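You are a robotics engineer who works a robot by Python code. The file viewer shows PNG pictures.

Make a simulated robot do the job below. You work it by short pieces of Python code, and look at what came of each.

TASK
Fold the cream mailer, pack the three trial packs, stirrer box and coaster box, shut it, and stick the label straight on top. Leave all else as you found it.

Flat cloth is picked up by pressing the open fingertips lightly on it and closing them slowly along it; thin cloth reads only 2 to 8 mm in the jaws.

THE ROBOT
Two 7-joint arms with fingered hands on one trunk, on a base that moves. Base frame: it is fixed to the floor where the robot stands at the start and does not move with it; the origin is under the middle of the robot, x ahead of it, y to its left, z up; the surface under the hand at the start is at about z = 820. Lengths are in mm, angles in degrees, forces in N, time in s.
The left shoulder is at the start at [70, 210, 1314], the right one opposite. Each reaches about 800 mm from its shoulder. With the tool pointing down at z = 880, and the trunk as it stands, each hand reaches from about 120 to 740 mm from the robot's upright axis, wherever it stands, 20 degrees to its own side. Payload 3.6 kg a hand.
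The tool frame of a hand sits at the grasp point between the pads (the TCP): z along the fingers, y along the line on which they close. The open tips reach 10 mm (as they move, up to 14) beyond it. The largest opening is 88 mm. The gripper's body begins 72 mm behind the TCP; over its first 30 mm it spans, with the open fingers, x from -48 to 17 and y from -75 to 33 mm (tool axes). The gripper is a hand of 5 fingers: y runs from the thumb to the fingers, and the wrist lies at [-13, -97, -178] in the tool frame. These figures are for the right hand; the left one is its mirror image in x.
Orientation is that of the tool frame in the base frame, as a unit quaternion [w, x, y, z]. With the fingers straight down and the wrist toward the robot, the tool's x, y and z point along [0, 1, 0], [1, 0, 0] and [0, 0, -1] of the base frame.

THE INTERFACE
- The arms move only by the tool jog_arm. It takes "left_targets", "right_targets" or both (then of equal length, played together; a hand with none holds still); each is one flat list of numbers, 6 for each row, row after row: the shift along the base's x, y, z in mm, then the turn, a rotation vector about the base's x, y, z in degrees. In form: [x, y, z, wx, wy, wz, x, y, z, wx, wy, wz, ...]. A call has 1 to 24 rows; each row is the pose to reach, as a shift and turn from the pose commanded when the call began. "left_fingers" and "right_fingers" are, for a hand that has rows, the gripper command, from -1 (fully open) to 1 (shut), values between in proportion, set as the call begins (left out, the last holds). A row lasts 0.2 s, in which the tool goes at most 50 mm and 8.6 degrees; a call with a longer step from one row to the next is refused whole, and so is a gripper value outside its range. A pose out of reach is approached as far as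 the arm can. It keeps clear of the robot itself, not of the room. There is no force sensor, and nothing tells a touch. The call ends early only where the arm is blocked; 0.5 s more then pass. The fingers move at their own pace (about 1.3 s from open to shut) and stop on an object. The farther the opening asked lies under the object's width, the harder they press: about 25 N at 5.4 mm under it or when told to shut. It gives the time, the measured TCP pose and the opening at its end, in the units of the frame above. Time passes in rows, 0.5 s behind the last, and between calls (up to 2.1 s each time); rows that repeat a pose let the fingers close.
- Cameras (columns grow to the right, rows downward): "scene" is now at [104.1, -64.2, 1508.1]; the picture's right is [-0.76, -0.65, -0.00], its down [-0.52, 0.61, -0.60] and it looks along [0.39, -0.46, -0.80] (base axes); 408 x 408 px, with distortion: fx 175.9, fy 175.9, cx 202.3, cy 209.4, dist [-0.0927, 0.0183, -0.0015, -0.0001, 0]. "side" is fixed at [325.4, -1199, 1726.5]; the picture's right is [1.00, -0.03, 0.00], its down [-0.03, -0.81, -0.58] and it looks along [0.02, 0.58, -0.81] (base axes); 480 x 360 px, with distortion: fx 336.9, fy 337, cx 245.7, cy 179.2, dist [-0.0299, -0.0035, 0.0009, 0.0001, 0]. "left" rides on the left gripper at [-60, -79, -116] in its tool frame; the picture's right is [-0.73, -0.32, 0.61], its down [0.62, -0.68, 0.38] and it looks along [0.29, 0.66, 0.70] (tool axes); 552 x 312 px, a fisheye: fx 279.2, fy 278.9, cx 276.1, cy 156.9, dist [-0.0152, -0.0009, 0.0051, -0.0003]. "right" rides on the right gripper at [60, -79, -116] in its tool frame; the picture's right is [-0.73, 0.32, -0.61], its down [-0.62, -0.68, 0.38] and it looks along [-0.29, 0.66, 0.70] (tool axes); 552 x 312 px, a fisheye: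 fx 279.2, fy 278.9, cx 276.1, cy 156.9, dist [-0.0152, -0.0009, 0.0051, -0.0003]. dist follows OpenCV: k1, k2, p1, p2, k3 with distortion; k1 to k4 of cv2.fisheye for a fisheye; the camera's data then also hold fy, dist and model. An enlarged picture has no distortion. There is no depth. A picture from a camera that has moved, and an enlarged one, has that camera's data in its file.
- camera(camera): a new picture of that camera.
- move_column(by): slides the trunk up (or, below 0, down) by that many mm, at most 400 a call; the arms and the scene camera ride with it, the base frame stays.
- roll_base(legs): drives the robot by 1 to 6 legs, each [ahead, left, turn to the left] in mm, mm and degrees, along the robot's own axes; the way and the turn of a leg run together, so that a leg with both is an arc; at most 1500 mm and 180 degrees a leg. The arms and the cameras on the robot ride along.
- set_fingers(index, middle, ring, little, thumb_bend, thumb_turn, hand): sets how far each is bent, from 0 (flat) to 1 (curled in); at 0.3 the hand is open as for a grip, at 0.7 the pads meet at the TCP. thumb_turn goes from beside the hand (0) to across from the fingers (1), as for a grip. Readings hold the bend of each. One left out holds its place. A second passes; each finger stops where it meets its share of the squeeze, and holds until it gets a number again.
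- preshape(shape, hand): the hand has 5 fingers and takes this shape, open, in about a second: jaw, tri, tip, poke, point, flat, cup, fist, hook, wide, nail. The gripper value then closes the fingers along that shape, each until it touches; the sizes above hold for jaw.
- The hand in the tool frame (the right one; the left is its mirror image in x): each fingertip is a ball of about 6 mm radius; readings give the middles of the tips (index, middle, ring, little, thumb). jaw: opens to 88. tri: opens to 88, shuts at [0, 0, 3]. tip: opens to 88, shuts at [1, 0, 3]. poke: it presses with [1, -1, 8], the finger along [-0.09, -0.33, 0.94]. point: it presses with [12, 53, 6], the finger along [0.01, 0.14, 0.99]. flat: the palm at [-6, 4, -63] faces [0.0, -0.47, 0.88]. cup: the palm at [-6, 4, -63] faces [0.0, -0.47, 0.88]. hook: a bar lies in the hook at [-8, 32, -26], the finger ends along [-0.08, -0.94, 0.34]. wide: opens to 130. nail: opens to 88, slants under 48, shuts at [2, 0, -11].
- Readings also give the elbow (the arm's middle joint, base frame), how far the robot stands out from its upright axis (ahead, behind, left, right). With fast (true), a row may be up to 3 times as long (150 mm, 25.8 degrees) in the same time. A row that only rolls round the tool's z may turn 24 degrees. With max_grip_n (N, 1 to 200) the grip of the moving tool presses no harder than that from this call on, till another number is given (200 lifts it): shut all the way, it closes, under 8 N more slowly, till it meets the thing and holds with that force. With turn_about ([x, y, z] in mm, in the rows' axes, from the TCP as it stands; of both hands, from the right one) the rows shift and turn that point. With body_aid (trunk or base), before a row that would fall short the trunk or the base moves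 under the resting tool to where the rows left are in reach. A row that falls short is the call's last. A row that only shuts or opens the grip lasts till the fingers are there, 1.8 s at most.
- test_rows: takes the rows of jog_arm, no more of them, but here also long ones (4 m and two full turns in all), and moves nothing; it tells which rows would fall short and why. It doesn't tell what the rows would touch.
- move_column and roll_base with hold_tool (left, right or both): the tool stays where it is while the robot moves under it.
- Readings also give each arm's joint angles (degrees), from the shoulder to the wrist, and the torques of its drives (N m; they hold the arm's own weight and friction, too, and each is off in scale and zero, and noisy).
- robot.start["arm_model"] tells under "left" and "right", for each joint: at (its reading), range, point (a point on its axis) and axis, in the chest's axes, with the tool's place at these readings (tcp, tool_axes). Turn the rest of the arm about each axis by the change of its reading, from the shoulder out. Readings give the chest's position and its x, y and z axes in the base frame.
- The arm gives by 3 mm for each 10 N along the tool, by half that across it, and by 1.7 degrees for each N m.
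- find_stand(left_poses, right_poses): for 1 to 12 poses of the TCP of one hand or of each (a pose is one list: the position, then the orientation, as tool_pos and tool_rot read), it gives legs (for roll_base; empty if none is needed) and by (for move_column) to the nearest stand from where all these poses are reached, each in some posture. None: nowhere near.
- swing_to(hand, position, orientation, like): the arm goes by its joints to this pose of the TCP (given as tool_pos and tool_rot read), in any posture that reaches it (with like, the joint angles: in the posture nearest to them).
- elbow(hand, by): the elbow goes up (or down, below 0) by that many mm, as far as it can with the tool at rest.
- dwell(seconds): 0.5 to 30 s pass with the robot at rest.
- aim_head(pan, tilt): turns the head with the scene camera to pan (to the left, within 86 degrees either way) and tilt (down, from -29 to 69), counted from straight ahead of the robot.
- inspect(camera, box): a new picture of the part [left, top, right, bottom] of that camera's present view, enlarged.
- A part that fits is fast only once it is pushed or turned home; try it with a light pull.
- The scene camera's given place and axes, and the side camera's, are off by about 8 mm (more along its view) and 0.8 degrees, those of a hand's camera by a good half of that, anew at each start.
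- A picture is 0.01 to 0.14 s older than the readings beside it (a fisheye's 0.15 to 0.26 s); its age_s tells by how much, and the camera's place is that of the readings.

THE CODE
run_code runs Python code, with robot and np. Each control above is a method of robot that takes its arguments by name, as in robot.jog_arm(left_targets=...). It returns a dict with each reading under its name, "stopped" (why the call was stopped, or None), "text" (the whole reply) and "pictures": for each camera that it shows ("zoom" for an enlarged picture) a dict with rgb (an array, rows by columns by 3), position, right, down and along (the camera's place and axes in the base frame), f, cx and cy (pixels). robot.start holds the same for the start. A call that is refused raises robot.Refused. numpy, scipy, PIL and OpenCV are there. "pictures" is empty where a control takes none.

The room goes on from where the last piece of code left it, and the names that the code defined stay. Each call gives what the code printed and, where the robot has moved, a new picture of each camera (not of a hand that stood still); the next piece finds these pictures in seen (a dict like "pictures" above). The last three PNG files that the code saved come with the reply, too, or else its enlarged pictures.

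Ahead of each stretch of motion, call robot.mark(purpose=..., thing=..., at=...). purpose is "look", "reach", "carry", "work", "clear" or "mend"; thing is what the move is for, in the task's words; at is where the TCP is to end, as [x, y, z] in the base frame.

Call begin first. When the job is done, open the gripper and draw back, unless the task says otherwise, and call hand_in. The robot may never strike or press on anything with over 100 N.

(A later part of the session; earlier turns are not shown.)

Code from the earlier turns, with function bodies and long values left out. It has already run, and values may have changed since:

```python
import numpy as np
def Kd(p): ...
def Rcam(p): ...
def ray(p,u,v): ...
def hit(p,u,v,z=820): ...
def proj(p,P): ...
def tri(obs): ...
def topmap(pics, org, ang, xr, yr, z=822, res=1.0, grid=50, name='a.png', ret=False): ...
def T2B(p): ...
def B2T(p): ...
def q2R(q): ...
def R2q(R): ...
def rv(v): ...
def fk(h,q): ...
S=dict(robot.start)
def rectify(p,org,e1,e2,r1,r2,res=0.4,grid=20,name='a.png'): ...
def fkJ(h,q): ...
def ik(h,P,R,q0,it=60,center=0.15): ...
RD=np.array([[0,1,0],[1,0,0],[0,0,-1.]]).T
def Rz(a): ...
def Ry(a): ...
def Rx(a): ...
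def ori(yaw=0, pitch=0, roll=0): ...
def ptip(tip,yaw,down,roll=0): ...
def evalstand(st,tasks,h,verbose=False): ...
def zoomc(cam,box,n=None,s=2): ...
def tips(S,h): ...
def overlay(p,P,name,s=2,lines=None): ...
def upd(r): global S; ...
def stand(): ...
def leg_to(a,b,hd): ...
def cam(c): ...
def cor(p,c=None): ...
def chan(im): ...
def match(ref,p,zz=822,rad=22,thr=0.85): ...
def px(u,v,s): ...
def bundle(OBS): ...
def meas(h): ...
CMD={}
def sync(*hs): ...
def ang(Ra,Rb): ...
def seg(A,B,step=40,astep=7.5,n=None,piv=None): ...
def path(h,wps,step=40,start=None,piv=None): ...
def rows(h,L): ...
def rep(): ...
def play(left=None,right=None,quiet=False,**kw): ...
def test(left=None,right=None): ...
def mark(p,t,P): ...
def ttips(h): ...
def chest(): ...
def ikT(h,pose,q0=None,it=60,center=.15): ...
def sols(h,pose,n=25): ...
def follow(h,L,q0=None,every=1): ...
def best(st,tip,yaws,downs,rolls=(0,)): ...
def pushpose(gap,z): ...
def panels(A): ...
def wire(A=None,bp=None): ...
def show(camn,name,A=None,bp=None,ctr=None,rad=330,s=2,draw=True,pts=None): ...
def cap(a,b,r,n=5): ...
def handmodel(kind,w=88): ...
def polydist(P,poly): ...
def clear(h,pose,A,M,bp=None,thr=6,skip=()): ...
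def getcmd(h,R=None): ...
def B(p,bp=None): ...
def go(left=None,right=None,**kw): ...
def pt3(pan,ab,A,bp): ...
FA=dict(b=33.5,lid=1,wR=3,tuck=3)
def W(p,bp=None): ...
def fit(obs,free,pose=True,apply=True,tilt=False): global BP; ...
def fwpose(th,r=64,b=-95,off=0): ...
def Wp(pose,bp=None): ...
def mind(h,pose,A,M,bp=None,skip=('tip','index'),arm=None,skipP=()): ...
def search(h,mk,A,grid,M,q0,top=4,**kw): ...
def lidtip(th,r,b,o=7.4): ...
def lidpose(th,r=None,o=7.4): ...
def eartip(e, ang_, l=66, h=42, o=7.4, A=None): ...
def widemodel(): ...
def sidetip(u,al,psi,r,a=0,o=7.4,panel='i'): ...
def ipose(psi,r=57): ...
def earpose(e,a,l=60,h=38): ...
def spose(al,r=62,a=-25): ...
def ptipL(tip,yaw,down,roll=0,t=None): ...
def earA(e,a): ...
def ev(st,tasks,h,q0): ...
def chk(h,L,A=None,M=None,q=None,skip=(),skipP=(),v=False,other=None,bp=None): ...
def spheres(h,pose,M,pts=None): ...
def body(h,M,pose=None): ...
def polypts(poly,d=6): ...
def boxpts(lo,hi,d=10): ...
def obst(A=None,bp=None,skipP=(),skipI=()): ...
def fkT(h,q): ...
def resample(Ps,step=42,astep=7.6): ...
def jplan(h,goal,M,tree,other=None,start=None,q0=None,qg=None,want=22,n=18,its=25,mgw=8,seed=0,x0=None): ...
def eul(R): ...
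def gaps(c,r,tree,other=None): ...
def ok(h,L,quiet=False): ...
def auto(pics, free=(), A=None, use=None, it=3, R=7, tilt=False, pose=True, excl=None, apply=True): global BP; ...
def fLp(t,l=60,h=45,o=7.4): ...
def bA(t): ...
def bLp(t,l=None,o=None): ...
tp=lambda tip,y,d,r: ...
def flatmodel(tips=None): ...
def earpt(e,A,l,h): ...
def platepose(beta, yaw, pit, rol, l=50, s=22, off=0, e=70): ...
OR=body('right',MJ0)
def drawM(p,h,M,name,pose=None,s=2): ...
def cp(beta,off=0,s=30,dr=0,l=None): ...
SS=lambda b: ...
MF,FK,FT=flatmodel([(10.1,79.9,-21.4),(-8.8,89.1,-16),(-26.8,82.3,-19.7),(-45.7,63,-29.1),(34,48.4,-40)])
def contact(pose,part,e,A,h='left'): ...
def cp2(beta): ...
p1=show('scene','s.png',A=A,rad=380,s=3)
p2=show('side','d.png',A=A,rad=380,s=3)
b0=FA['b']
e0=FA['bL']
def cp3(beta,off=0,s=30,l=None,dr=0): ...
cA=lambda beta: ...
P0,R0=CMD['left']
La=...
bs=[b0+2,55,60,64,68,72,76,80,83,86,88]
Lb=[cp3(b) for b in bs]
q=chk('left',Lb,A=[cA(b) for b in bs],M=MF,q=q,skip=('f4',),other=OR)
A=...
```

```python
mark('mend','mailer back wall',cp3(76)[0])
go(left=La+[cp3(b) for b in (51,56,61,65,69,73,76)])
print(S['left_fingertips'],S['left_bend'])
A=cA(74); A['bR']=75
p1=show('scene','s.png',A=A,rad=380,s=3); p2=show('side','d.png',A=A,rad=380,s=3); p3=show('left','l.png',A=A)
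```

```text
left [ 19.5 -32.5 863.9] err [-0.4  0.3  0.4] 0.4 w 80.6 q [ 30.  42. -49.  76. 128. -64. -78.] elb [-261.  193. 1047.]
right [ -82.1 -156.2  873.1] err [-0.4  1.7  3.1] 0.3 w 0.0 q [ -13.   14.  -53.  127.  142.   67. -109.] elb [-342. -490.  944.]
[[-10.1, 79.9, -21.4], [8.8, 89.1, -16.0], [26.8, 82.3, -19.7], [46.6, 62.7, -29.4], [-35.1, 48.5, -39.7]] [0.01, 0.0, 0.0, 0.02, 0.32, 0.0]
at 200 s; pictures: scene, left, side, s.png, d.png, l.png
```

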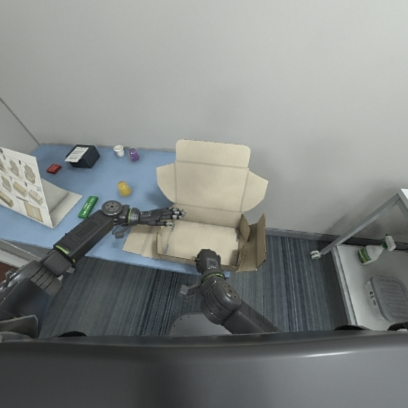

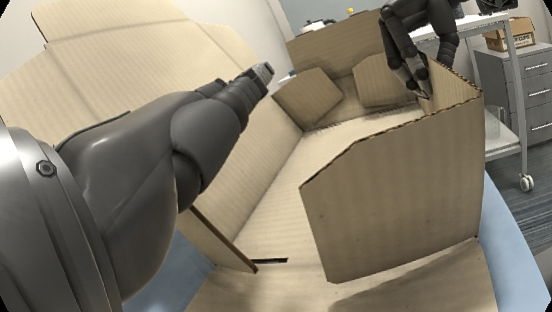

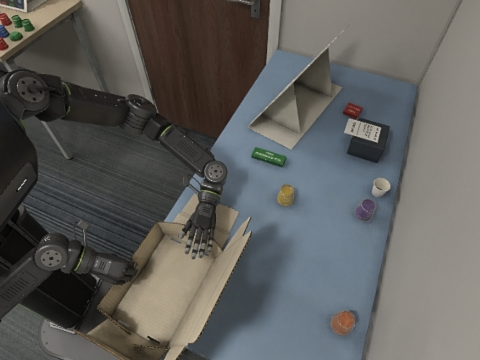

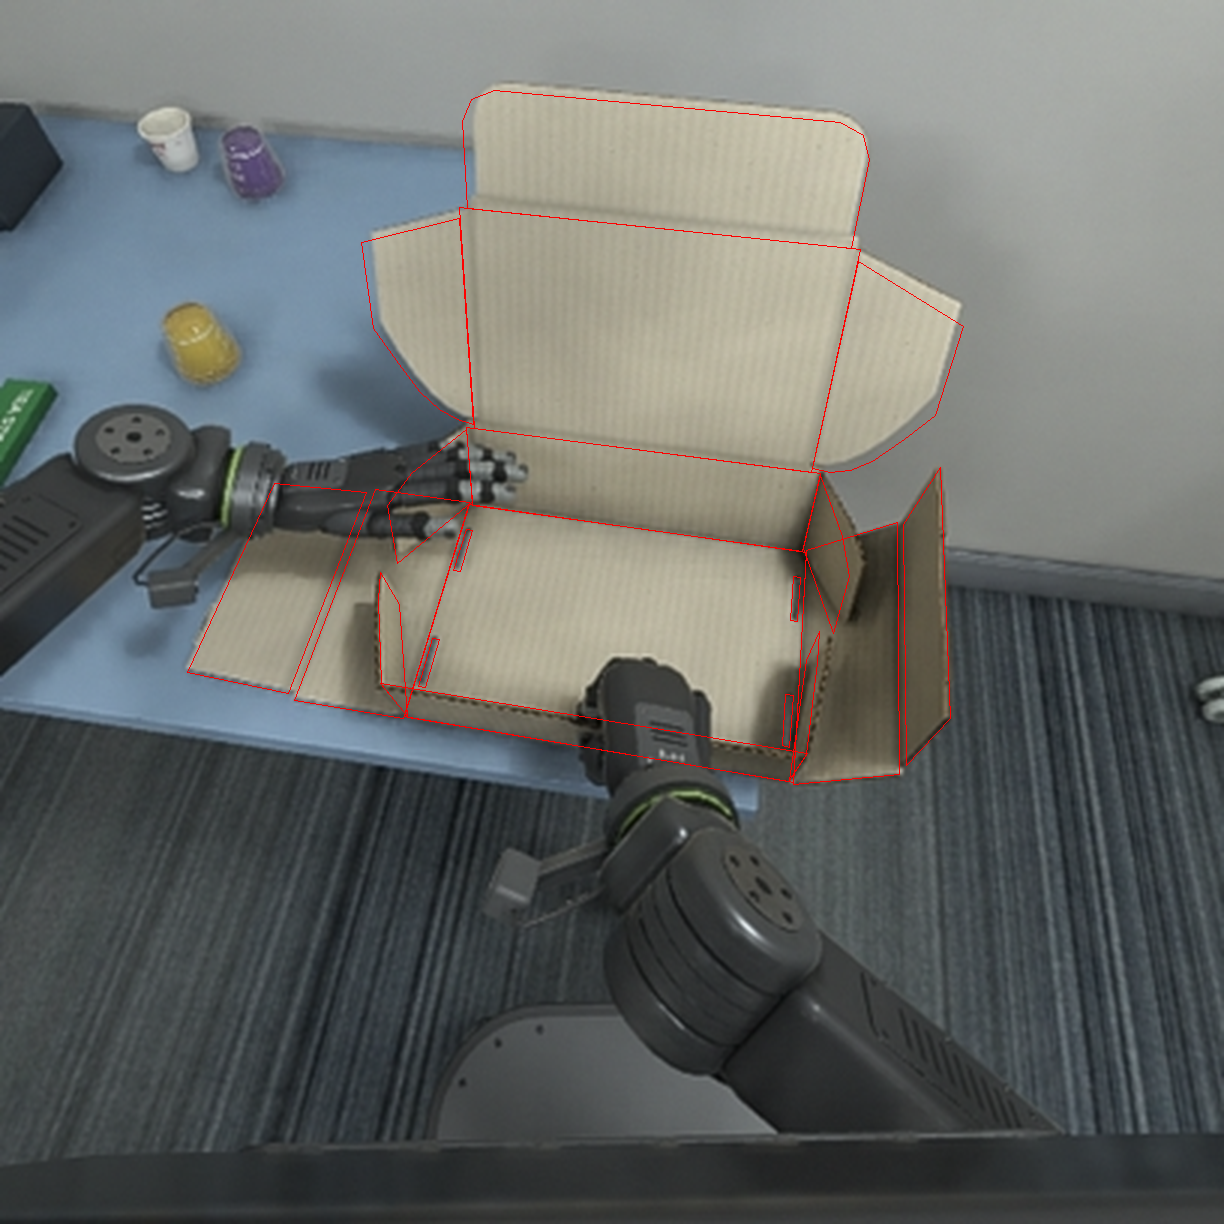

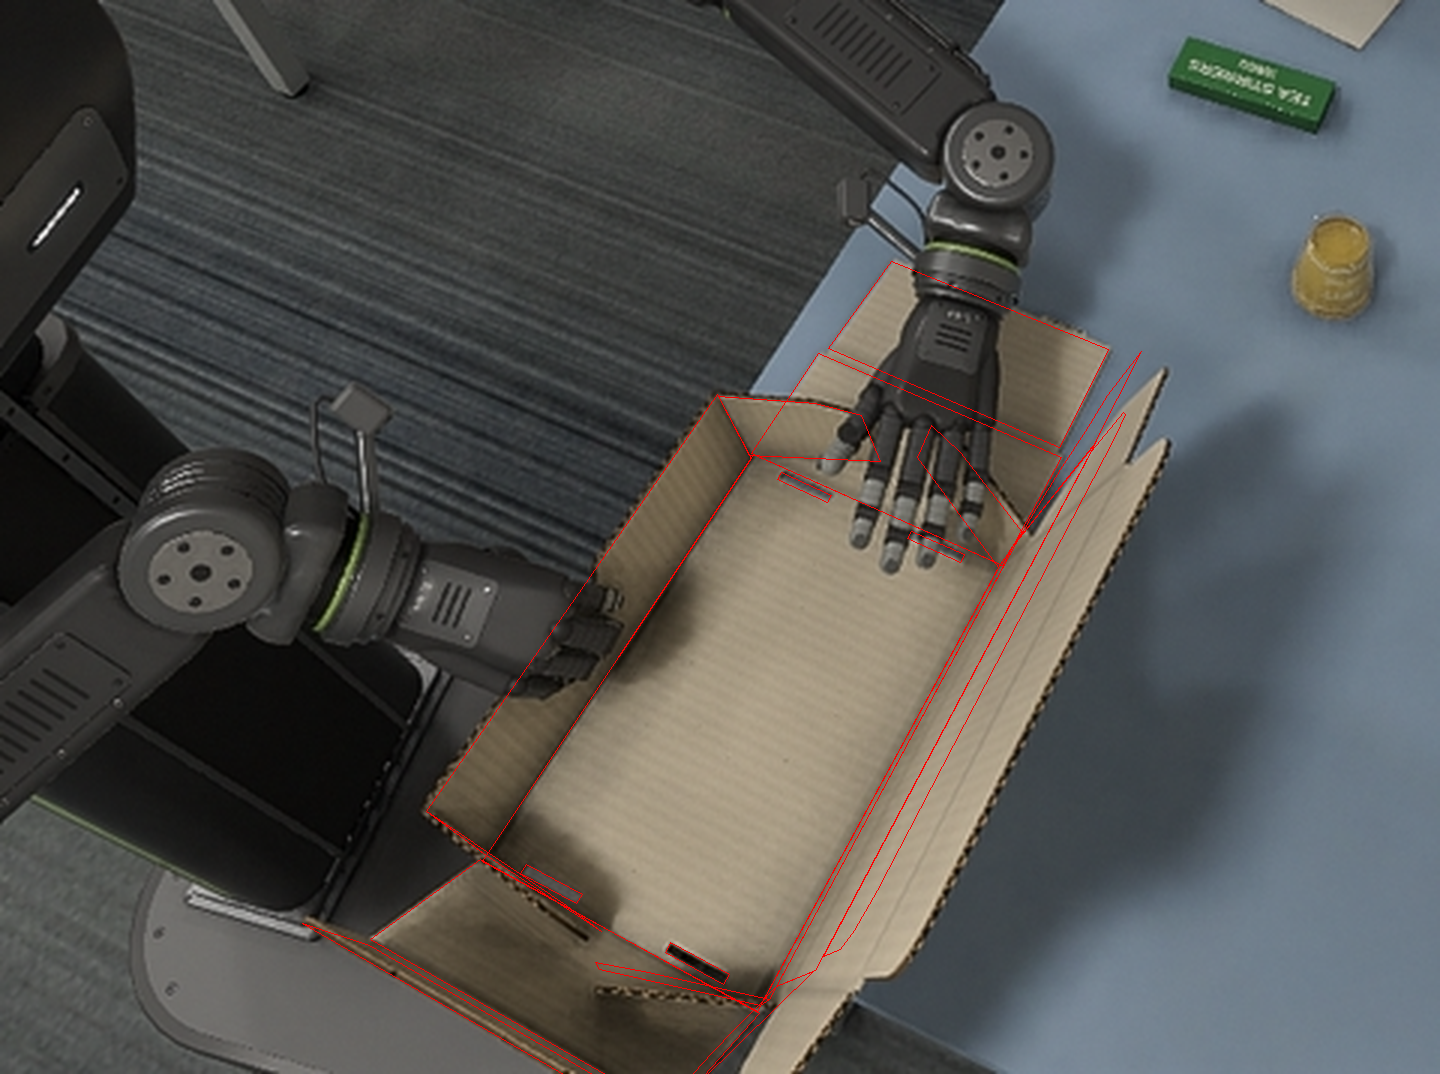

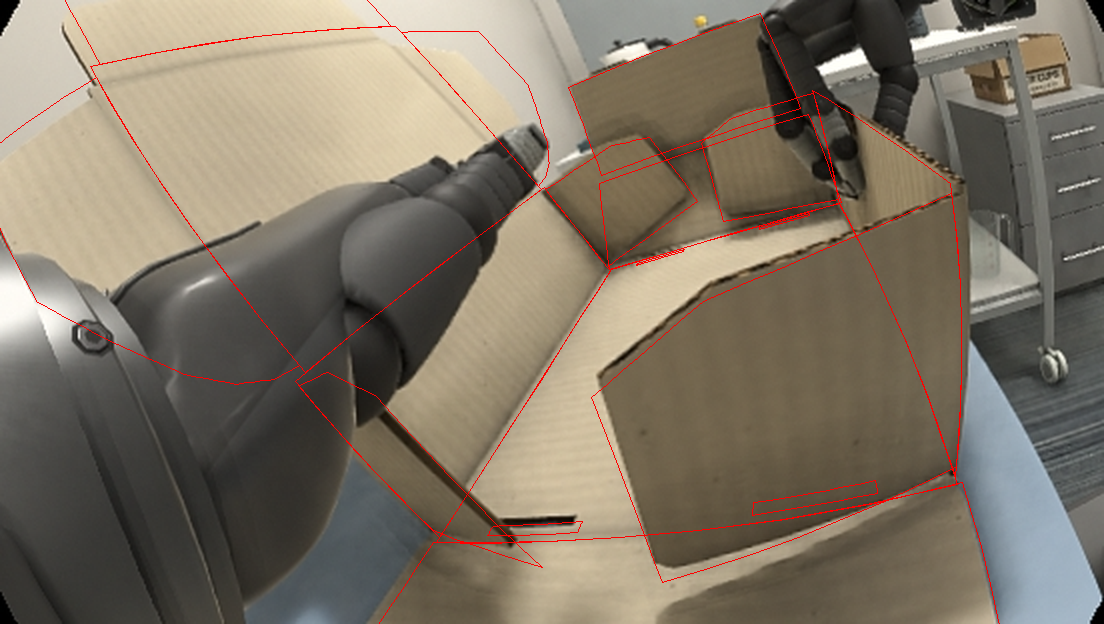

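```python
FA.update(b=70,bL=62)
A_,bp_=fit([(p2,3,[('wL',303,192,1166,369),('b',164.5,129.5,1033,533),('base',28,126.5,909,535),('base',28,-126.5,668,947),('base',64,-126.5,726,978),('iL',84,293.5,1109,348),('bR',90,-212,597,993)]),
 (p1,3,[('iL',-81,293.5,188,671),('wR',303,-192,961,305),('wL',303,192,372,232),('sR',-88,-211,901,773),('bR',90,-212,852,621),('lid',334.5,123.5,469,197),('lid',334.5,-123.5,858,237)]),
 (p3,2,[('bL',91,211,513,543)])],['b','lid','bL','bR'],pose=False)
print(contact(meas('left'),'f4','bL',FA),contact(meas('left'),'palm','bL',FA),contact(meas('left'),'f3','bL',FA))
f=cor(cam('side')); c=T2B(W((40,150,900))); u,v=proj(f,c)[0]; ph1=cor(zoomc('side',[u-30,v-30,u+30,v+30])); overlay(ph1,None,'h1.png',2,wire())
f=cor(cam('scene')); u,v=proj(f,c)[0]; ph2=cor(zoomc('scene',[u-30,v-30,u+30,v+30])); overlay(ph2,None,'h2.png',2,wire())
c=T2B(W((0,-140,860))); u,v=proj(f,c)[0]; ph3=cor(zoomc('scene',[u-34,v-34,u+34,v+34])); overlay(ph3,None,'h3.png',2,wire())
```

```text
BP [   3.6 -159.9   -1.2] {'b': 67.9, 'lid': 0.4, 'bL': 65.4, 'bR': 67.4} res [ 3.  0.  1.  3.  0. -1. -0.  0. -0.  1.  2.  2. -2.  0. -0.  1. -1.  4.
 -0.  0. -1.  1. -1.  2. -0. -0.  1.  0.  1.  0.]
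(np.float64(-3.4), 8, 55, array([0.34, 0.12, 0.93])) (np.float64(-3.0), 14, 72, array([0.3 , 0.79, 0.53])) (np.float64(4.2), 1, 67, array([-0.26, -0.36,  0.89]))
at 200 s; pictures: h1.png, h2.png, h3.png
```

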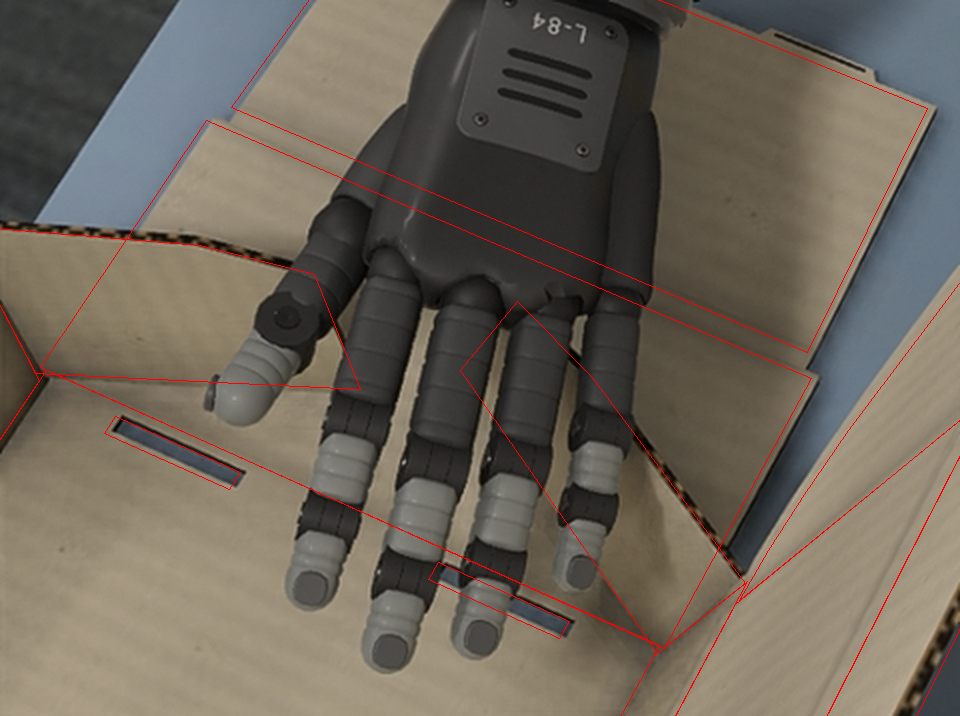

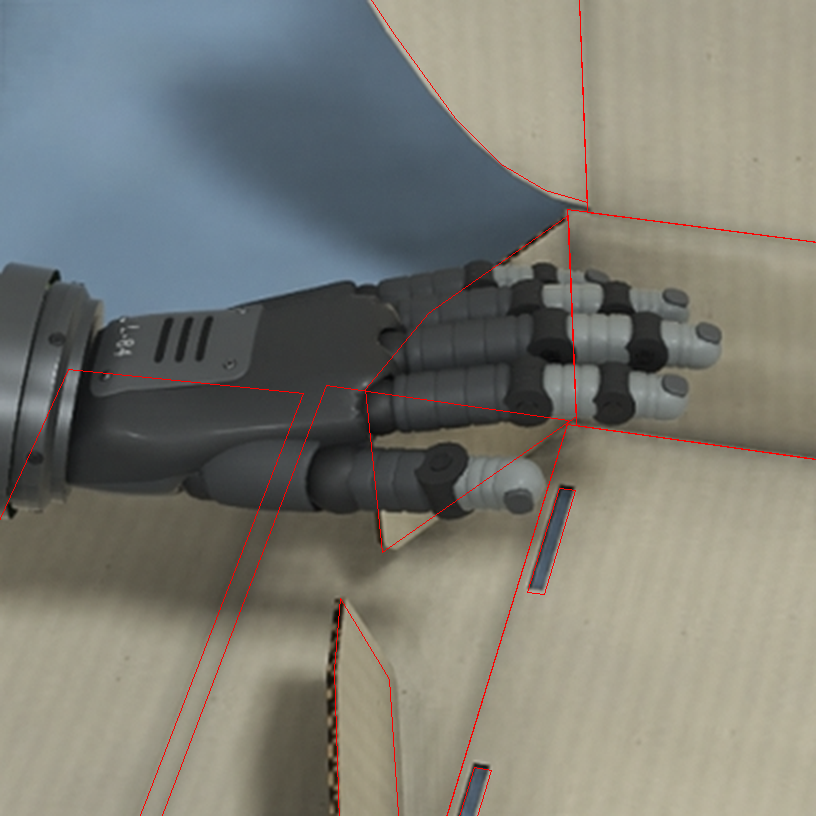

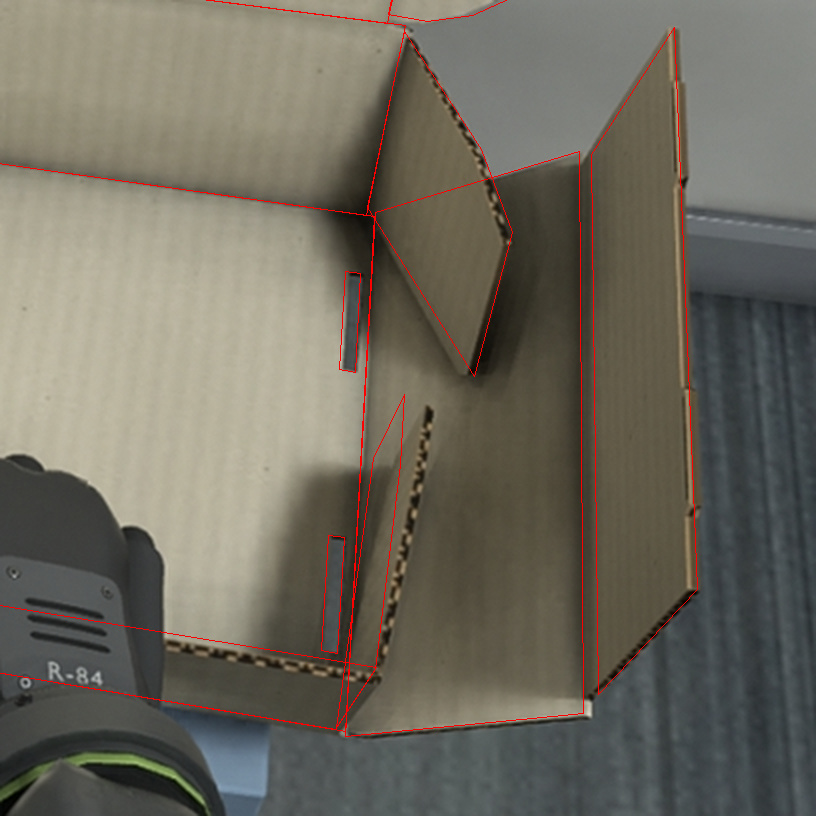

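```python
FA.update(f=83.5,fR=79)
def cp4(beta,off=0,s=30,l=None,dr=0):
    f=lambda v:float(np.interp(beta,[66,78,88],v))
    return platepose(beta,f([-74,-74,-74]),f([33,35,37]),f([-25,-17,-8])+dr,l=f([38,39,41]) if l is None else l,s=s,off=off-4.3,e=f([65,67,69]))
print(B(CMD['left'][0]).round(1),[B(cp4(b)[0]).round(1) for b in (66,72,78,87)])
L=path('left',[cp4(67,2.5),cp4(68)],8)+[cp4(b) for b in (71,74,76,78)]
mark('work','mailer back wall',L[-1][0]); go(left=L)
print(S['left_fingertips'],S['left_bend'])
def looks(A=None):
    global ph1,ph2,ph3
    f=cor(cam('side')); c=T2B(W((40,150,900))); u,v=proj(f,c)[0]; ph1=cor(zoomc('side',[u-36,v-30,u+44,v+30])); overlay(ph1,None,'h1.png',2,wire(A))
    f=cor(cam('scene')); u,v=proj(f,c)[0]; ph2=cor(zoomc('scene',[u-34,v-34,u+34,v+34])); overlay(ph2,None,'h2.png',2,wire(A))
    c=T2B(W((0,-140,860))); u,v=proj(f,c)[0]; ph3=cor(zoomc('scene',[u-36,v-38,u+36,v+34])); overlay(ph3,None,'h3.png',2,wire(A))
looks(dict(FA,b=77,bL=67,bR=75))
```

```text
[ 13.6 127.4 863.5] [array([ 24.3, 126.8, 866.3]), array([ 17.7, 126.7, 861.6]), array([ 11.6, 126.5, 856.1]), array([  4.3, 126.6, 844.4])]
left [ 15.5 -31.9 858.2] err [-2.4  1.8  2.1] 0.3 w 80.6 q [ 28.  42. -47.  76. 128. -64. -82.] elb [-269.  190. 1040.]
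right [ -82.4 -156.2  873.1] err [-0.7  1.7  3.1] 0.3 w 0.0 q [ -13.   14.  -53.  127.  142.   67. -109.] elb [-342. -490.  944.]
[[-10.1, 79.9, -21.4], [8.8, 89.1, -16.0], [26.8, 82.3, -19.7], [45.6, 64.1, -30.4], [-35.1, 48.5, -39.7]] [0.01, 0.0, 0.0, 0.0, 0.32, 0.0]
at 202 s; pictures: scene, left, side, h1.png, h2.png, h3.png
```

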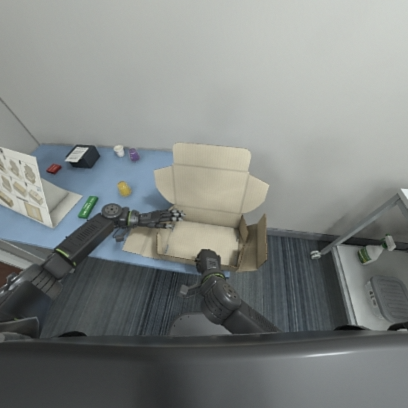

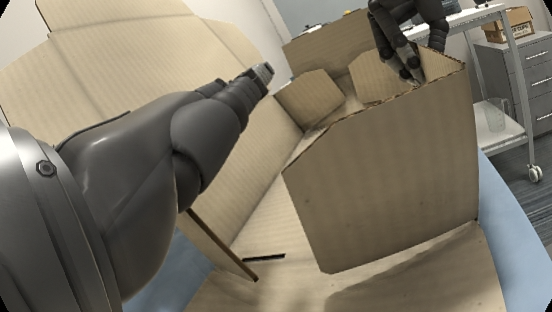

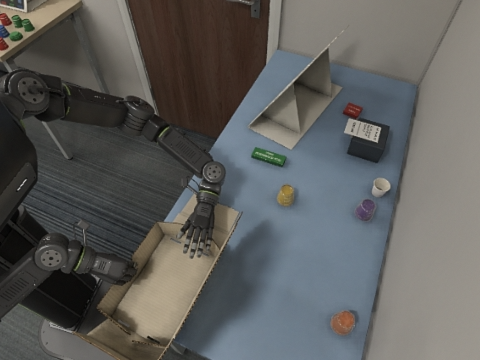

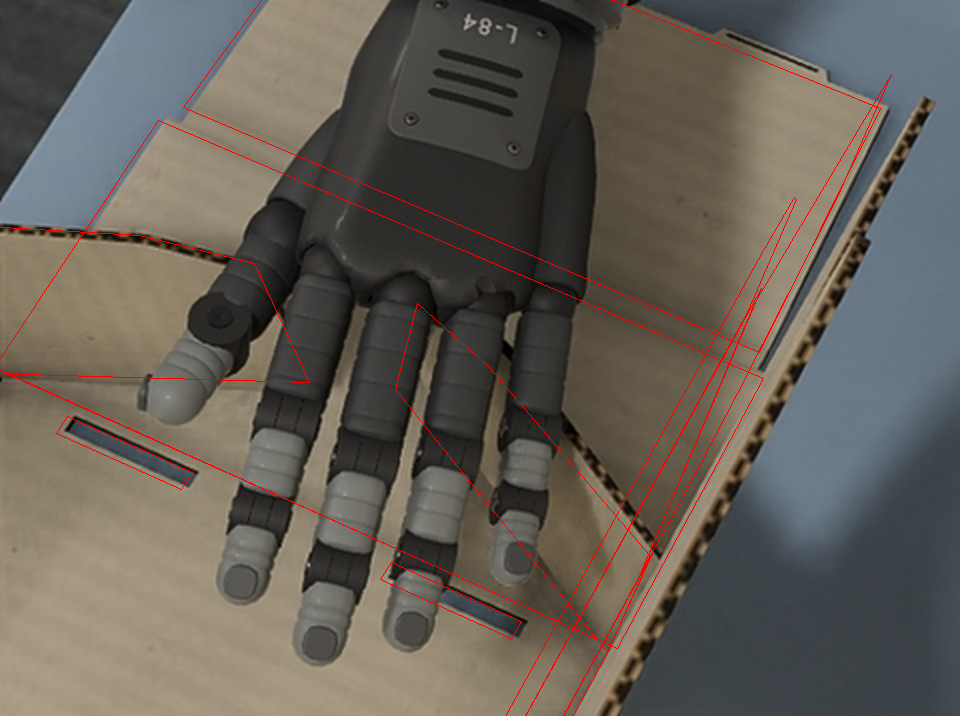

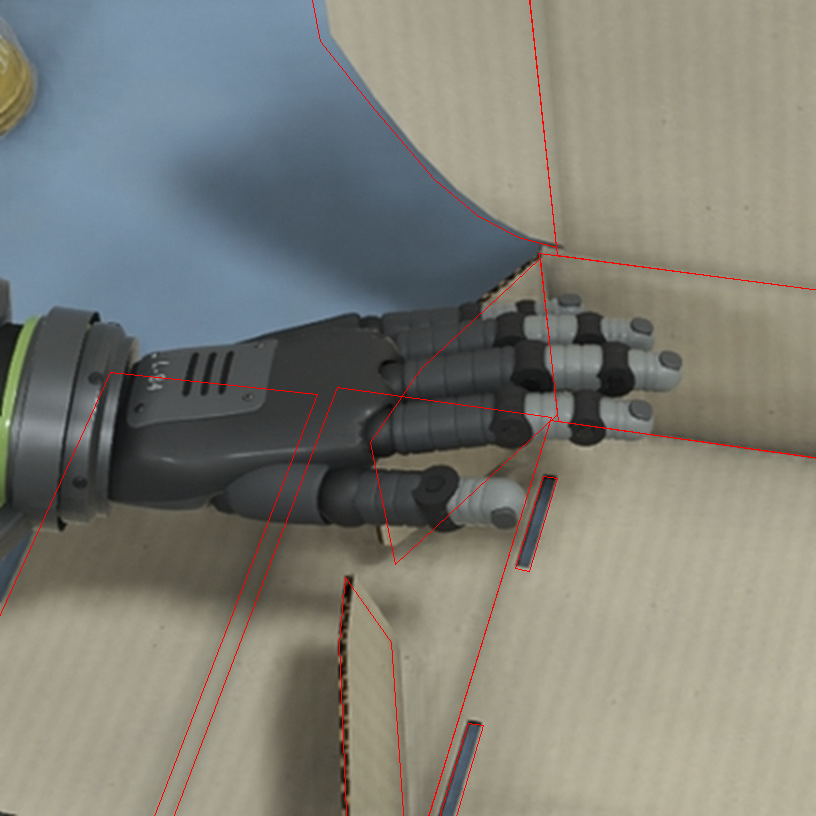

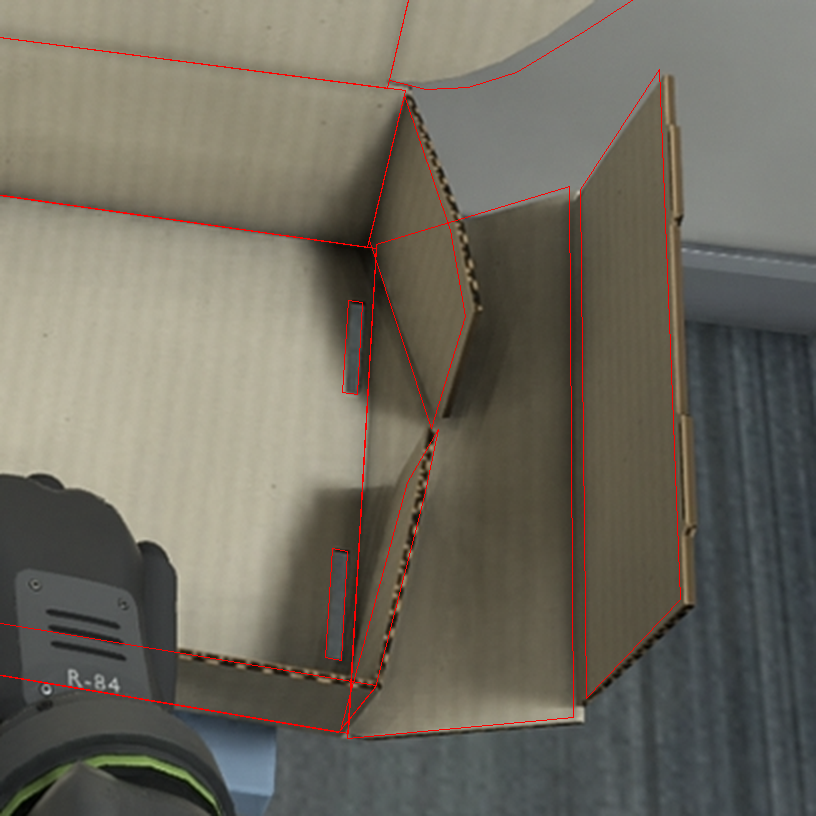

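```python
L=[cp4(b,-1.0) for b in (80,82,84,85.5)]
R_=path('right',[(CMD['right'][0]+[3,0,0],CMD['right'][1])],1)
mark('work','mailer back wall',L[-1][0]); go(left=L,right=R_)
print(S['left_fingertips'],S['left_bend'])
FA.update(f=87,fR=83,sR=44)
looks(dict(FA,b=83,bL=67,bR=80))
```

```text
left [ 10.1 -32.8 847. ] err [-1.5  0.6  1.6] 0.5 w 80.6 q [ 24.  42. -46.  77. 130. -62. -91.] elb [-280.  189. 1034.]
right [ -79.8 -158.4  873.8] err [-1.1 -0.5  3.8] 0.3 w 0.0 q [ -13.   14.  -53.  127.  142.   68. -110.] elb [-337. -490.  946.]
[[-10.1, 79.9, -21.4], [8.8, 89.1, -16.0], [26.8, 82.3, -19.7], [46.5, 64.3, -35.5], [-35.1, 48.5, -39.7]] [0.01, 0.0, 0.0, 0.0, 0.32, 0.0]
at 204 s; pictures: scene, left, side, h1.png, h2.png, h3.png
```

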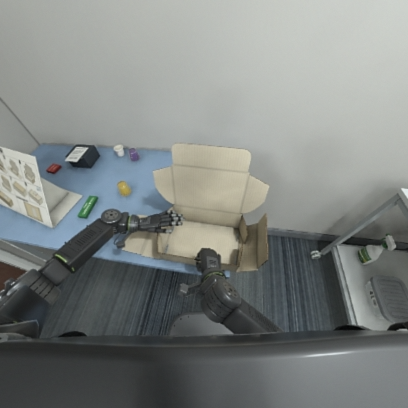

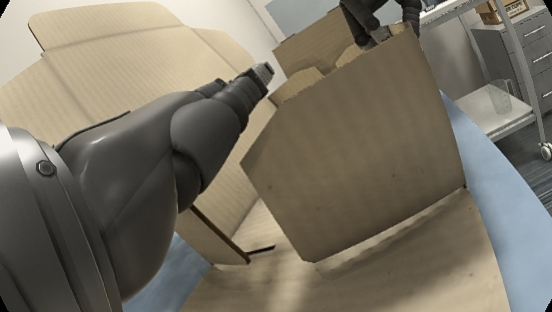

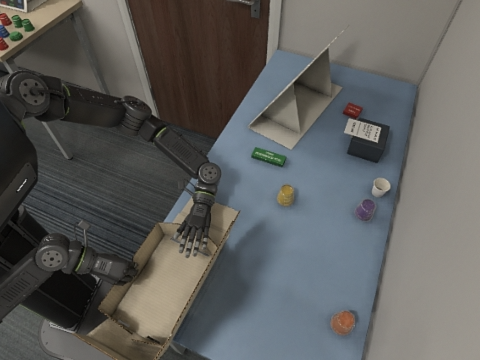

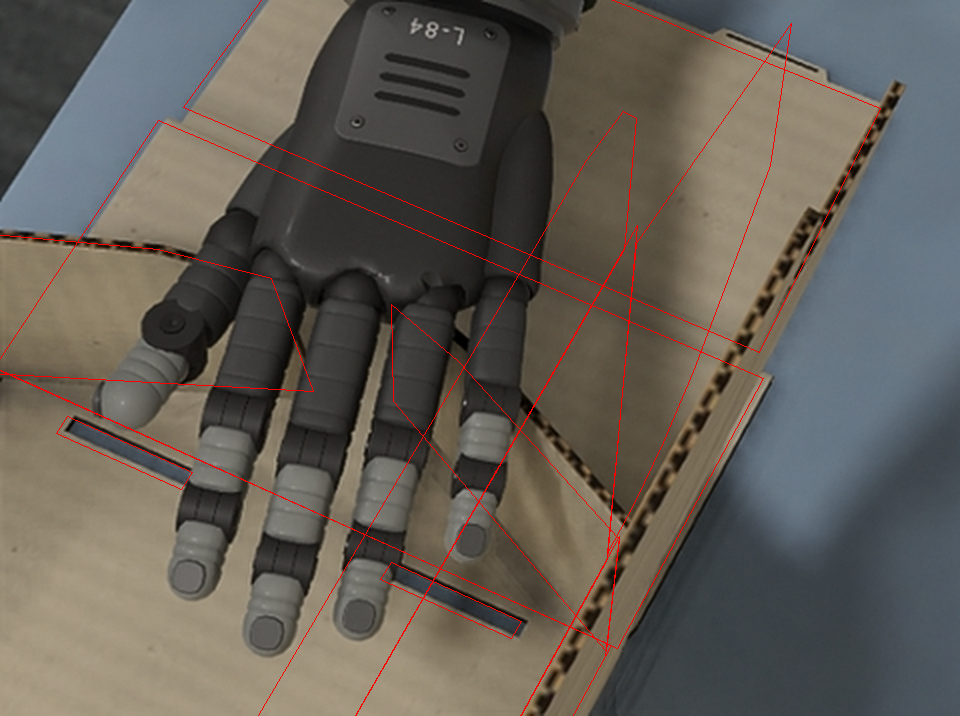

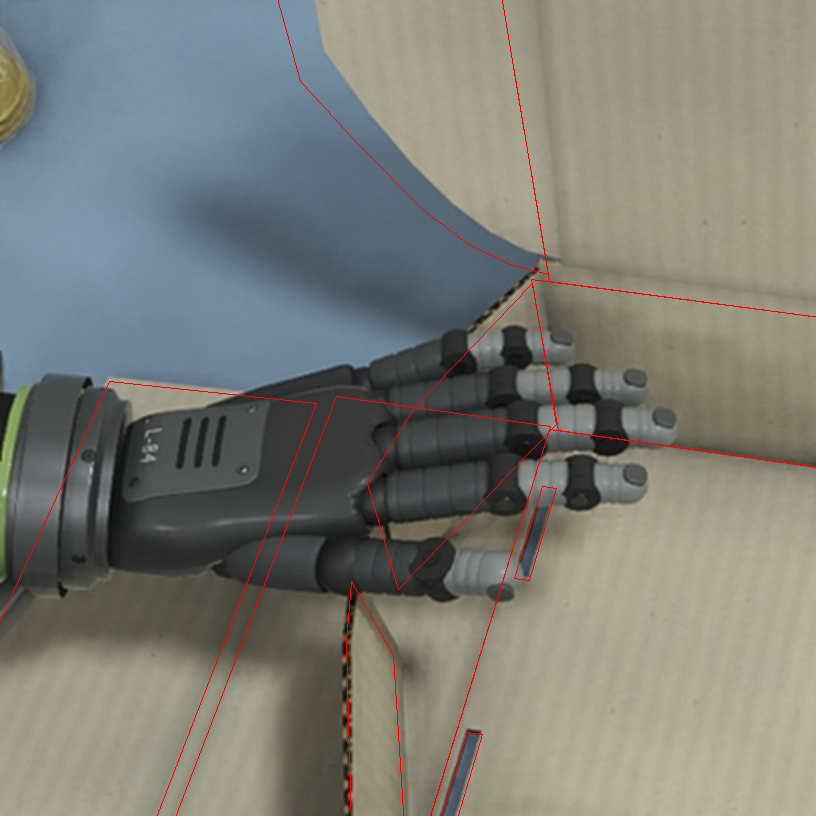

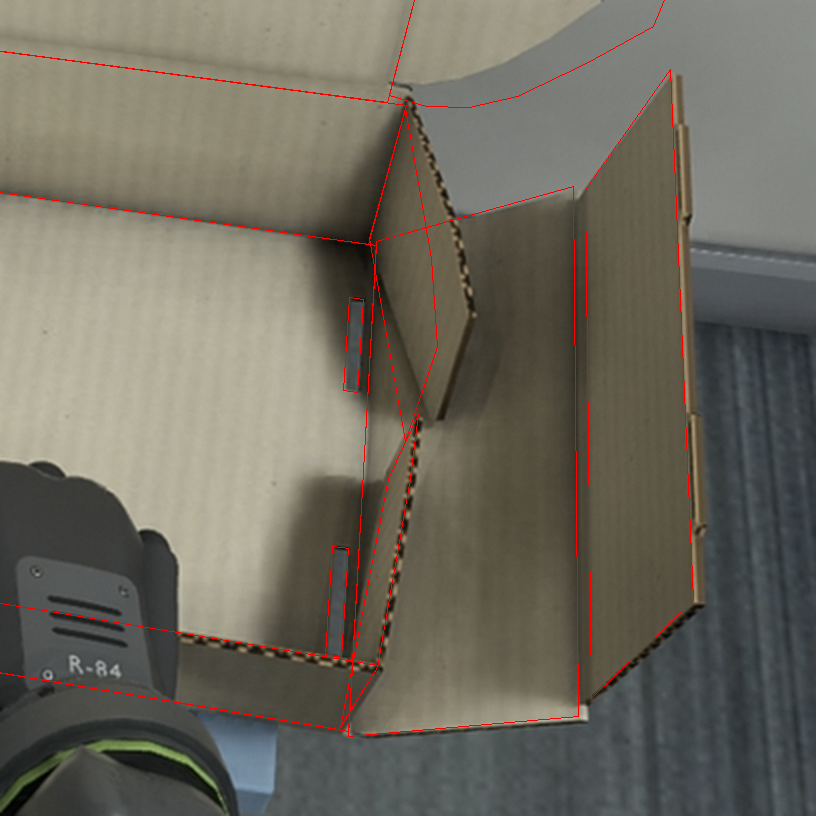

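```python
FA.update(b=76.5,bL=66,bR=73,sR=43.5,iR=41.5,lid=0)
W48=48; MJ48=handmodel('jaw',W48)
def rollpose(thumb=None,finger=None,pitch=0,yaw=90,roll=0,w=48,a=-10):
    R=ori(yaw,pitch,roll); t=w/2+6
    if thumb is not None: P=np.array([a,thumb[0],821.7+thumb[1]])-R@[0,-t,2.5]
    else: P=np.array([a+9,finger[0],821.7+finger[1]])-R@[-9,t,4]
    return Wp((P,R))
def fpt(al,psi,r,o=7.4): p=sidetip(-1,al,psi,r,0,o); return p[1],p[2]-821.7
q0=[-31,24,8,98,107,-54,-93]
for yaw in (90,80,70):
  for pit in (62,55):
    out=[]
    for al,psi in ((44,41),(65,52),(90,50)):
        p=rollpose(finger=fpt(al,psi,32),pitch=pit,yaw=yaw); q,e,mg,pts=ikT('right',p,q0,60); out.append((round(e),round(mg),q.round()))
    print(yaw,pit,out)
for pit in (45,30,15,0):
    p=rollpose(thumb=(-140,52),pitch=pit); q,e,mg,pts=ikT('right',p,q0,60); print(pit,round(e),round(mg),q.round(),pts[3].round())
```

```text
90 62 [(2, 0, array([  -7.,   39.,   -9.,   82.,  142.,  -81., -111.])), (0, 5, array([  -8.,   34.,   -7.,   90.,  135.,  -76., -104.])), (0, 9, array([  -6.,   29.,   -9.,   92.,  130.,  -72., -102.]))]
90 55 [(0, 4, array([ -10.,   41.,   -6.,   88.,  136.,  -77., -106.])), (0, 9, array([ -9.,  37.,  -6.,  95., 130., -72., -99.])), (0, 14, array([ -7.,  32., -10.,  98., 124., -67., -96.]))]
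80 62 [(0, 5, array([ -16.,   30.,    4.,   89.,  135.,  -76., -107.])), (0, 10, array([ -16.,   26.,    3.,   97.,  129.,  -71., -102.])), (0, 15, array([ -14.,   22.,   -1.,   99.,  123.,  -66., -100.]))]
80 55 [(0, 10, array([ -18.,   33.,    5.,   95.,  129.,  -71., -102.])), (0, 15, array([-17.,  29.,   3., 102., 123., -66., -96.])), (0, 20, array([-15.,  25.,  -2., 105., 117., -61., -93.]))]
70 62 [(0, 10, array([ -22.,   21.,   12.,   96.,  129.,  -71., -106.])), (0, 16, array([ -22.,   18.,    9.,  103.,  123.,  -65., -101.])), (0, 21, array([ -20.,   14.,    4.,  105.,  118.,  -60., -100.]))]
70 55 [(0, 15, array([-24.,  24.,  13., 102., 123., -66., -99.])), (0, 21, array([-24.,  21.,   9., 109., 117., -60., -94.])), (0, 26, array([-22.,  18.,   2., 111., 111., -55., -92.]))]
45 0 20 [ -5.  35. -14. 103. 115. -61. -88.] [-264. -598.  989.]
30 0 30 [  2.  44. -25. 110. 101. -51. -70.] [-231. -627. 1018.]
15 0 29 [ 16.  50. -42. 115.  83. -49. -47.] [-184. -637. 1049.]
0 0 27 [ 35.  51. -62. 117.  69. -54. -26.] [-131. -627. 1079.]
at 204 s; pictures: none, as the robot has not moved
```

```python
OLf=body('left',MF,meas('left'))
Aa=dict(FA,f=72,fR=74); TREE=obst(Aa)
P0,R0=CMD['right']; b_=B(P0); print(b_)
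Lr=[(P0+[0,0,2],R0),(P0+[-1,0,3],R0),(P0+[-4,0,5],R0)]
Lr+=path('right',[Wp(((-94,2,890),ori(2,13,22)))+(14,),Wp(((-112,4,915),ori(8,17,19)))+(22,),Wp(((-135,6,922),ori(16,21,17)))+(28,)],start=Lr[-1])
q=chk('right',Lr,A=Aa,M=MJ48)
def r1(al,psi,r=32,o=7.4):
    f=lambda v:float(np.interp(al,[44,90],v)); return rollpose(finger=fpt(al,psi,r,o),pitch=f([56,58]),yaw=f([70,84]))
st=r1(43.5,41.5,32,32)
Lj=jplan('right',st,MJ48,TREE,OLf,start=Lr[-1],q0=q,qg=[-24,24,13,102,123,-66,-99],want=25)
for p in Lj: print(B(p[0]).round(),eul(p[1]))
print(ok('right',Lr+Lj))
seq=[(44,42),(52,46),(60,50),(68,53),(76,54),(83,53),(88,51),(90,50)]
for al,psi in seq:
    p=r1(al,psi); print(al,psi,B(p[0]).round(),clear('right',p,dict(FA,sR=al,iR=psi,fR=88,bR=88,f=75),MJ48,thr=14))
```

```text
[-8.22693888e+01  2.39397593e-01  8.70000000e+02]
 margin [16, 16, 16, 15, 13, 11, 9, 8, 7] 
 clear [1, 2, 6, 7, 9, 14, 23, 25, 25]   
 q [ -17.   18.  -60.  137.  137.   65. -123.] elb [-360. -512.  954.]
rows 12 gap [25. 32. 25. 28. 41. 31. 32. 35. 24. 23. 34. 28. 20.] min 20.0 margin 6.0 qg [ -24.   25.   14.   98.  127.  -70. -102.]
[-125.    2.  928.] [16. 28. 19.]
[-114.   -8.  936.] [18. 34. 22.]
[-101.  -25.  947.] [19. 40. 25.]
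[-87. -49. 962.] [21. 46. 28.]
[-73. -79. 981.] [25. 51. 30.]
[ -60. -112. 1000.] [30. 56. 30.]
[ -47. -148. 1015.] [39. 59. 25.]
[ -34. -186. 1017.] [49. 61. 17.]
[ -22. -221. 1000.] [58. 61.  8.]
[ -14. -243.  967.] [63. 59.  3.]
[ -13. -250.  927.] [66. 57.  0.]
[ -16. -243.  888.] [69. 56.  0.]
True
44 42 [ -16. -217.  890.] ['ftips-iR -4', 'fing-iR -1']
52 46 [ -16. -202.  899.] ['ftips-iR -3', 'fing-iR 3']
60 50 [ -15. -185.  905.] ['ftips-iR -2', 'fing-iR 8']
68 53 [ -14. -169.  909.] ['ftips-iR -2', 'fing-iR 11']
76 54 [ -13. -153.  910.] ['ftips-iR -1', 'ttip-sR 11', 'fing-iR 14']
83 53 [ -13. -140.  910.] ['ftips-iR -0', 'ttip-sR 7']
88 51 [ -12. -132.  909.] ['ftips-iR -0', 'ttip-fR 7', 'ttip-sR 4']
90 50 [ -12. -128.  909.] ['ftips-iR 0', 'ttip-fR 3', 'ttip-sR 3']
at 204 s; pictures: scene, side
```

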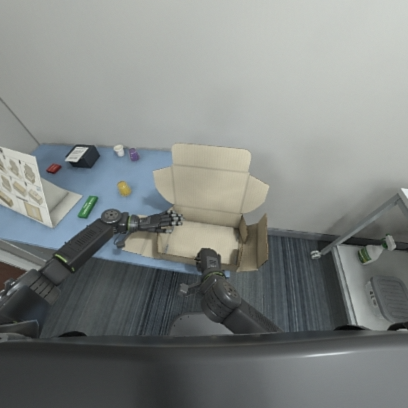

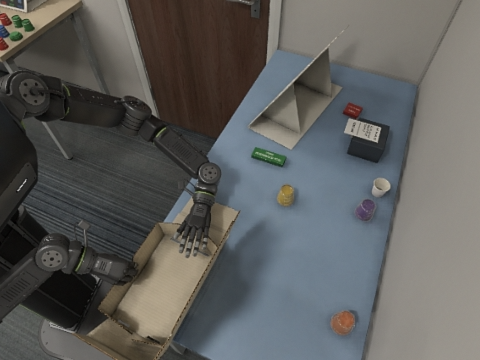

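```python
Lr=[(P0+[0,0,2],R0),(P0+[-1,0,3],R0),(P0+[-4,0,5],R0)]
Lr+=path('right',[Wp(((-94,2,890),ori(2,14,22)))+(14,),Wp(((-108,2,914),ori(8,21,21)))+(22,)],start=Lr[-1])
q=chk('right',Lr,A=Aa,M=MJ48)
Lj=jplan('right',st,MJ48,TREE,OLf,start=Lr[-1],q0=q,qg=[-24,24,13,102,123,-66,-99],want=25)
for p in Lj: print(B(p[0]).round(),eul(p[1]))
q=chk('right',Lj,A=Aa,M=MJ48,q=q); print(ok('right',Lr+Lj))
```

```text
margin [16, 16, 16, 15, 14, 12, 10] 
 clear [1, 2, 6, 7, 9, 12, 18]   
 q [ -18.   16.  -55.  134.  136.   62. -117.] elb [-365. -502.  953.]
rows 13 gap [18. 25. 24. 27. 41. 30. 42. 28. 24. 27. 43. 27. 20.] min 18.0 margin 8.0 qg [ -24.   25.   14.   98.  127.  -70. -102.]
[-116.   -4.  911.] [10. 25. 25.]
[-118.  -13.  916.] [11. 30. 29.]
[-116.  -27.  928.] [12. 34. 34.]
[-108.  -45.  944.] [12. 39. 39.]
[-99. -67. 965.] [14. 45. 43.]
[-87. -95. 987.] [17. 50. 45.]
[ -75. -127. 1006.] [23. 55. 42.]
[ -61. -162. 1016.] [32. 57. 36.]
[ -46. -198. 1014.] [41. 58. 27.]
[ -30. -229.  997.] [49. 58. 18.]
[ -18. -246.  965.] [56. 57. 11.]
[ -14. -249.  926.] [62. 57.  5.]
[ -16. -243.  888.] [69. 56.  0.]
 margin [9, 9, 9, 8, 8, 8, 9, 11, 16, 22, 29, 28, 27] 
 clear [24, 26, 24, 27, 40, 30, 42, 26, 24, 35, 36, 25, 21]   
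 q [  1.  72. -55.  98.  21.  54.  22.] elb [-234. -707. 1129.]
True
at 204 s; pictures: scene, side
```

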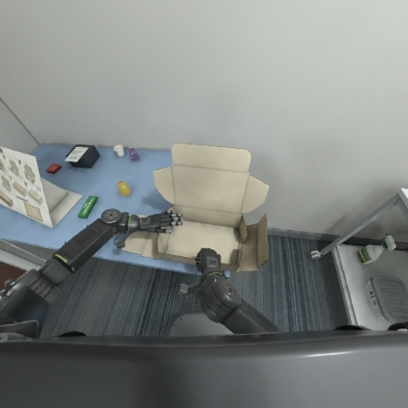

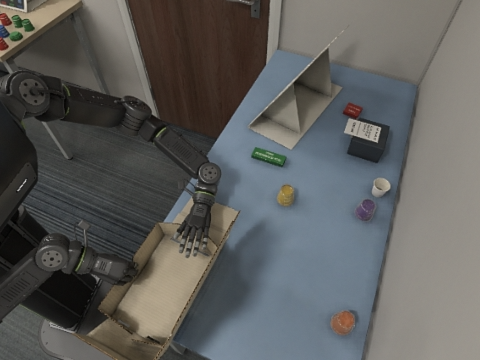

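```python
Lp1=[r1(al,psi) for al,psi in seq]
Lp2=[rollpose(thumb=(-140,np.interp(p,[0,58],[50,60])),pitch=p,yaw=np.interp(p,[30,58],[90,84])) for p in (51,44,37,30,23,16,9,3,0)]
Lp3=[Wp(((-10,-129.5,855),ori(90)))]
full=Lr[-1:]+Lj+Lp1[::2]+Lp2[1::2]+Lp3
print(len(full)); print(robot.test_rows(right_targets=rows('right',full))['text'])
qq=chk('right',Lp1+Lp2+Lp3,q=q)
cl=cor(cam('scene'))
for u,v in ((315,254),(404,189),(345,243)):
    print([B2T(hit(cl,u,v,z)).round() for z in (30,850,950)])
```

```text
23
every row is in reach
right fingertips at the last pose, as now bent (base frame): [[46.0, -1005.0, 853.0], [59.0, -1011.0, 852.0], [72.0, -1018.0, 855.0], [83.0, -1022.0, 866.0], [46.0, -1016.0, 853.0]]
 margin [32, 33, 35, 36, 36, 36, 35, 35, 41, 38, 35, 33, 31, 29, 24, 16, 15, 22] 
 clear []   
 q [  38.   55.  -70.  115. -108.   47.  150.] elb [-131. -640. 1096.]
[array([  378., -1063.,    30.]), array([   1., -564.,  850.]), array([ -45., -503.,  950.])]
[array([ 1312., -2333.,    30.]), array([  390., -1092.,   850.]), array([ 277., -940.,  950.])]
[array([  515., -1368.,    30.]), array([  58., -691.,  850.]), array([   3., -608.,  950.])]
at 204 s; pictures: scene, side
```

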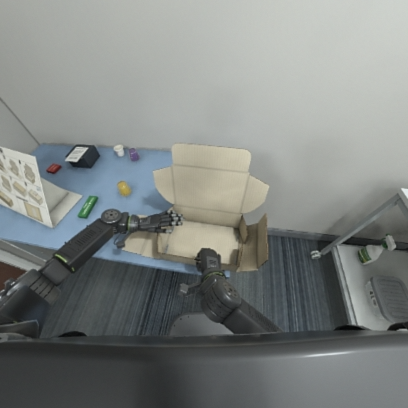

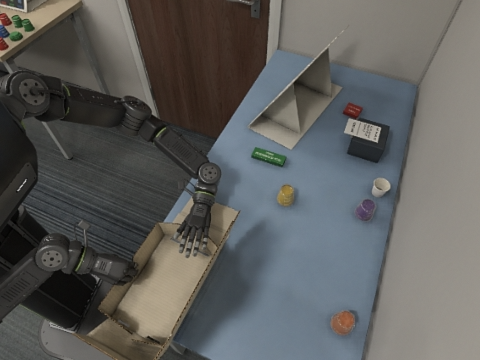

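```python
mark('reach','mailer right side',st[0])
go(right=Lr+Lj,right_fingers=1-2*48/88)
print(S['right_fingertips'],S['left_fingertips'])
A=dict(FA,f=75,fR=75)
p1=show('scene','s.png',A=A,rad=380,s=3); p2=show('side','d.png',A=A,rad=380,s=3); p3=show('right','r.png',A=A)
```

```text
left [ 10.4 -33.  847.8] err [-1.2  0.4  2.4] 0.7 w 80.6 q [ 24.  43. -46.  77. 130. -62. -91.] elb [-281.  188. 1032.]
right [ -19.5 -402.3  883.5] err [-1.5 -0.3 -4.1] 0.2 w 47.9 q [ -8.  69. -44.  98.  16.  53.  25.] elb [-246. -707. 1114.]
[[5.5, 29.5, 3.0], [-8.6, 28.8, 2.6], [-23.1, 29.9, -0.8], [-35.2, 32.2, -10.4], [0.3, -30.8, 2.6]] [[-10.1, 79.9, -21.4], [8.8, 89.1, -16.0], [26.8, 82.3, -19.7], [45.3, 63.4, -31.1], [-35.1, 48.5, -39.7]]
at 209 s; pictures: scene, right, side, s.png, d.png, r.png
```

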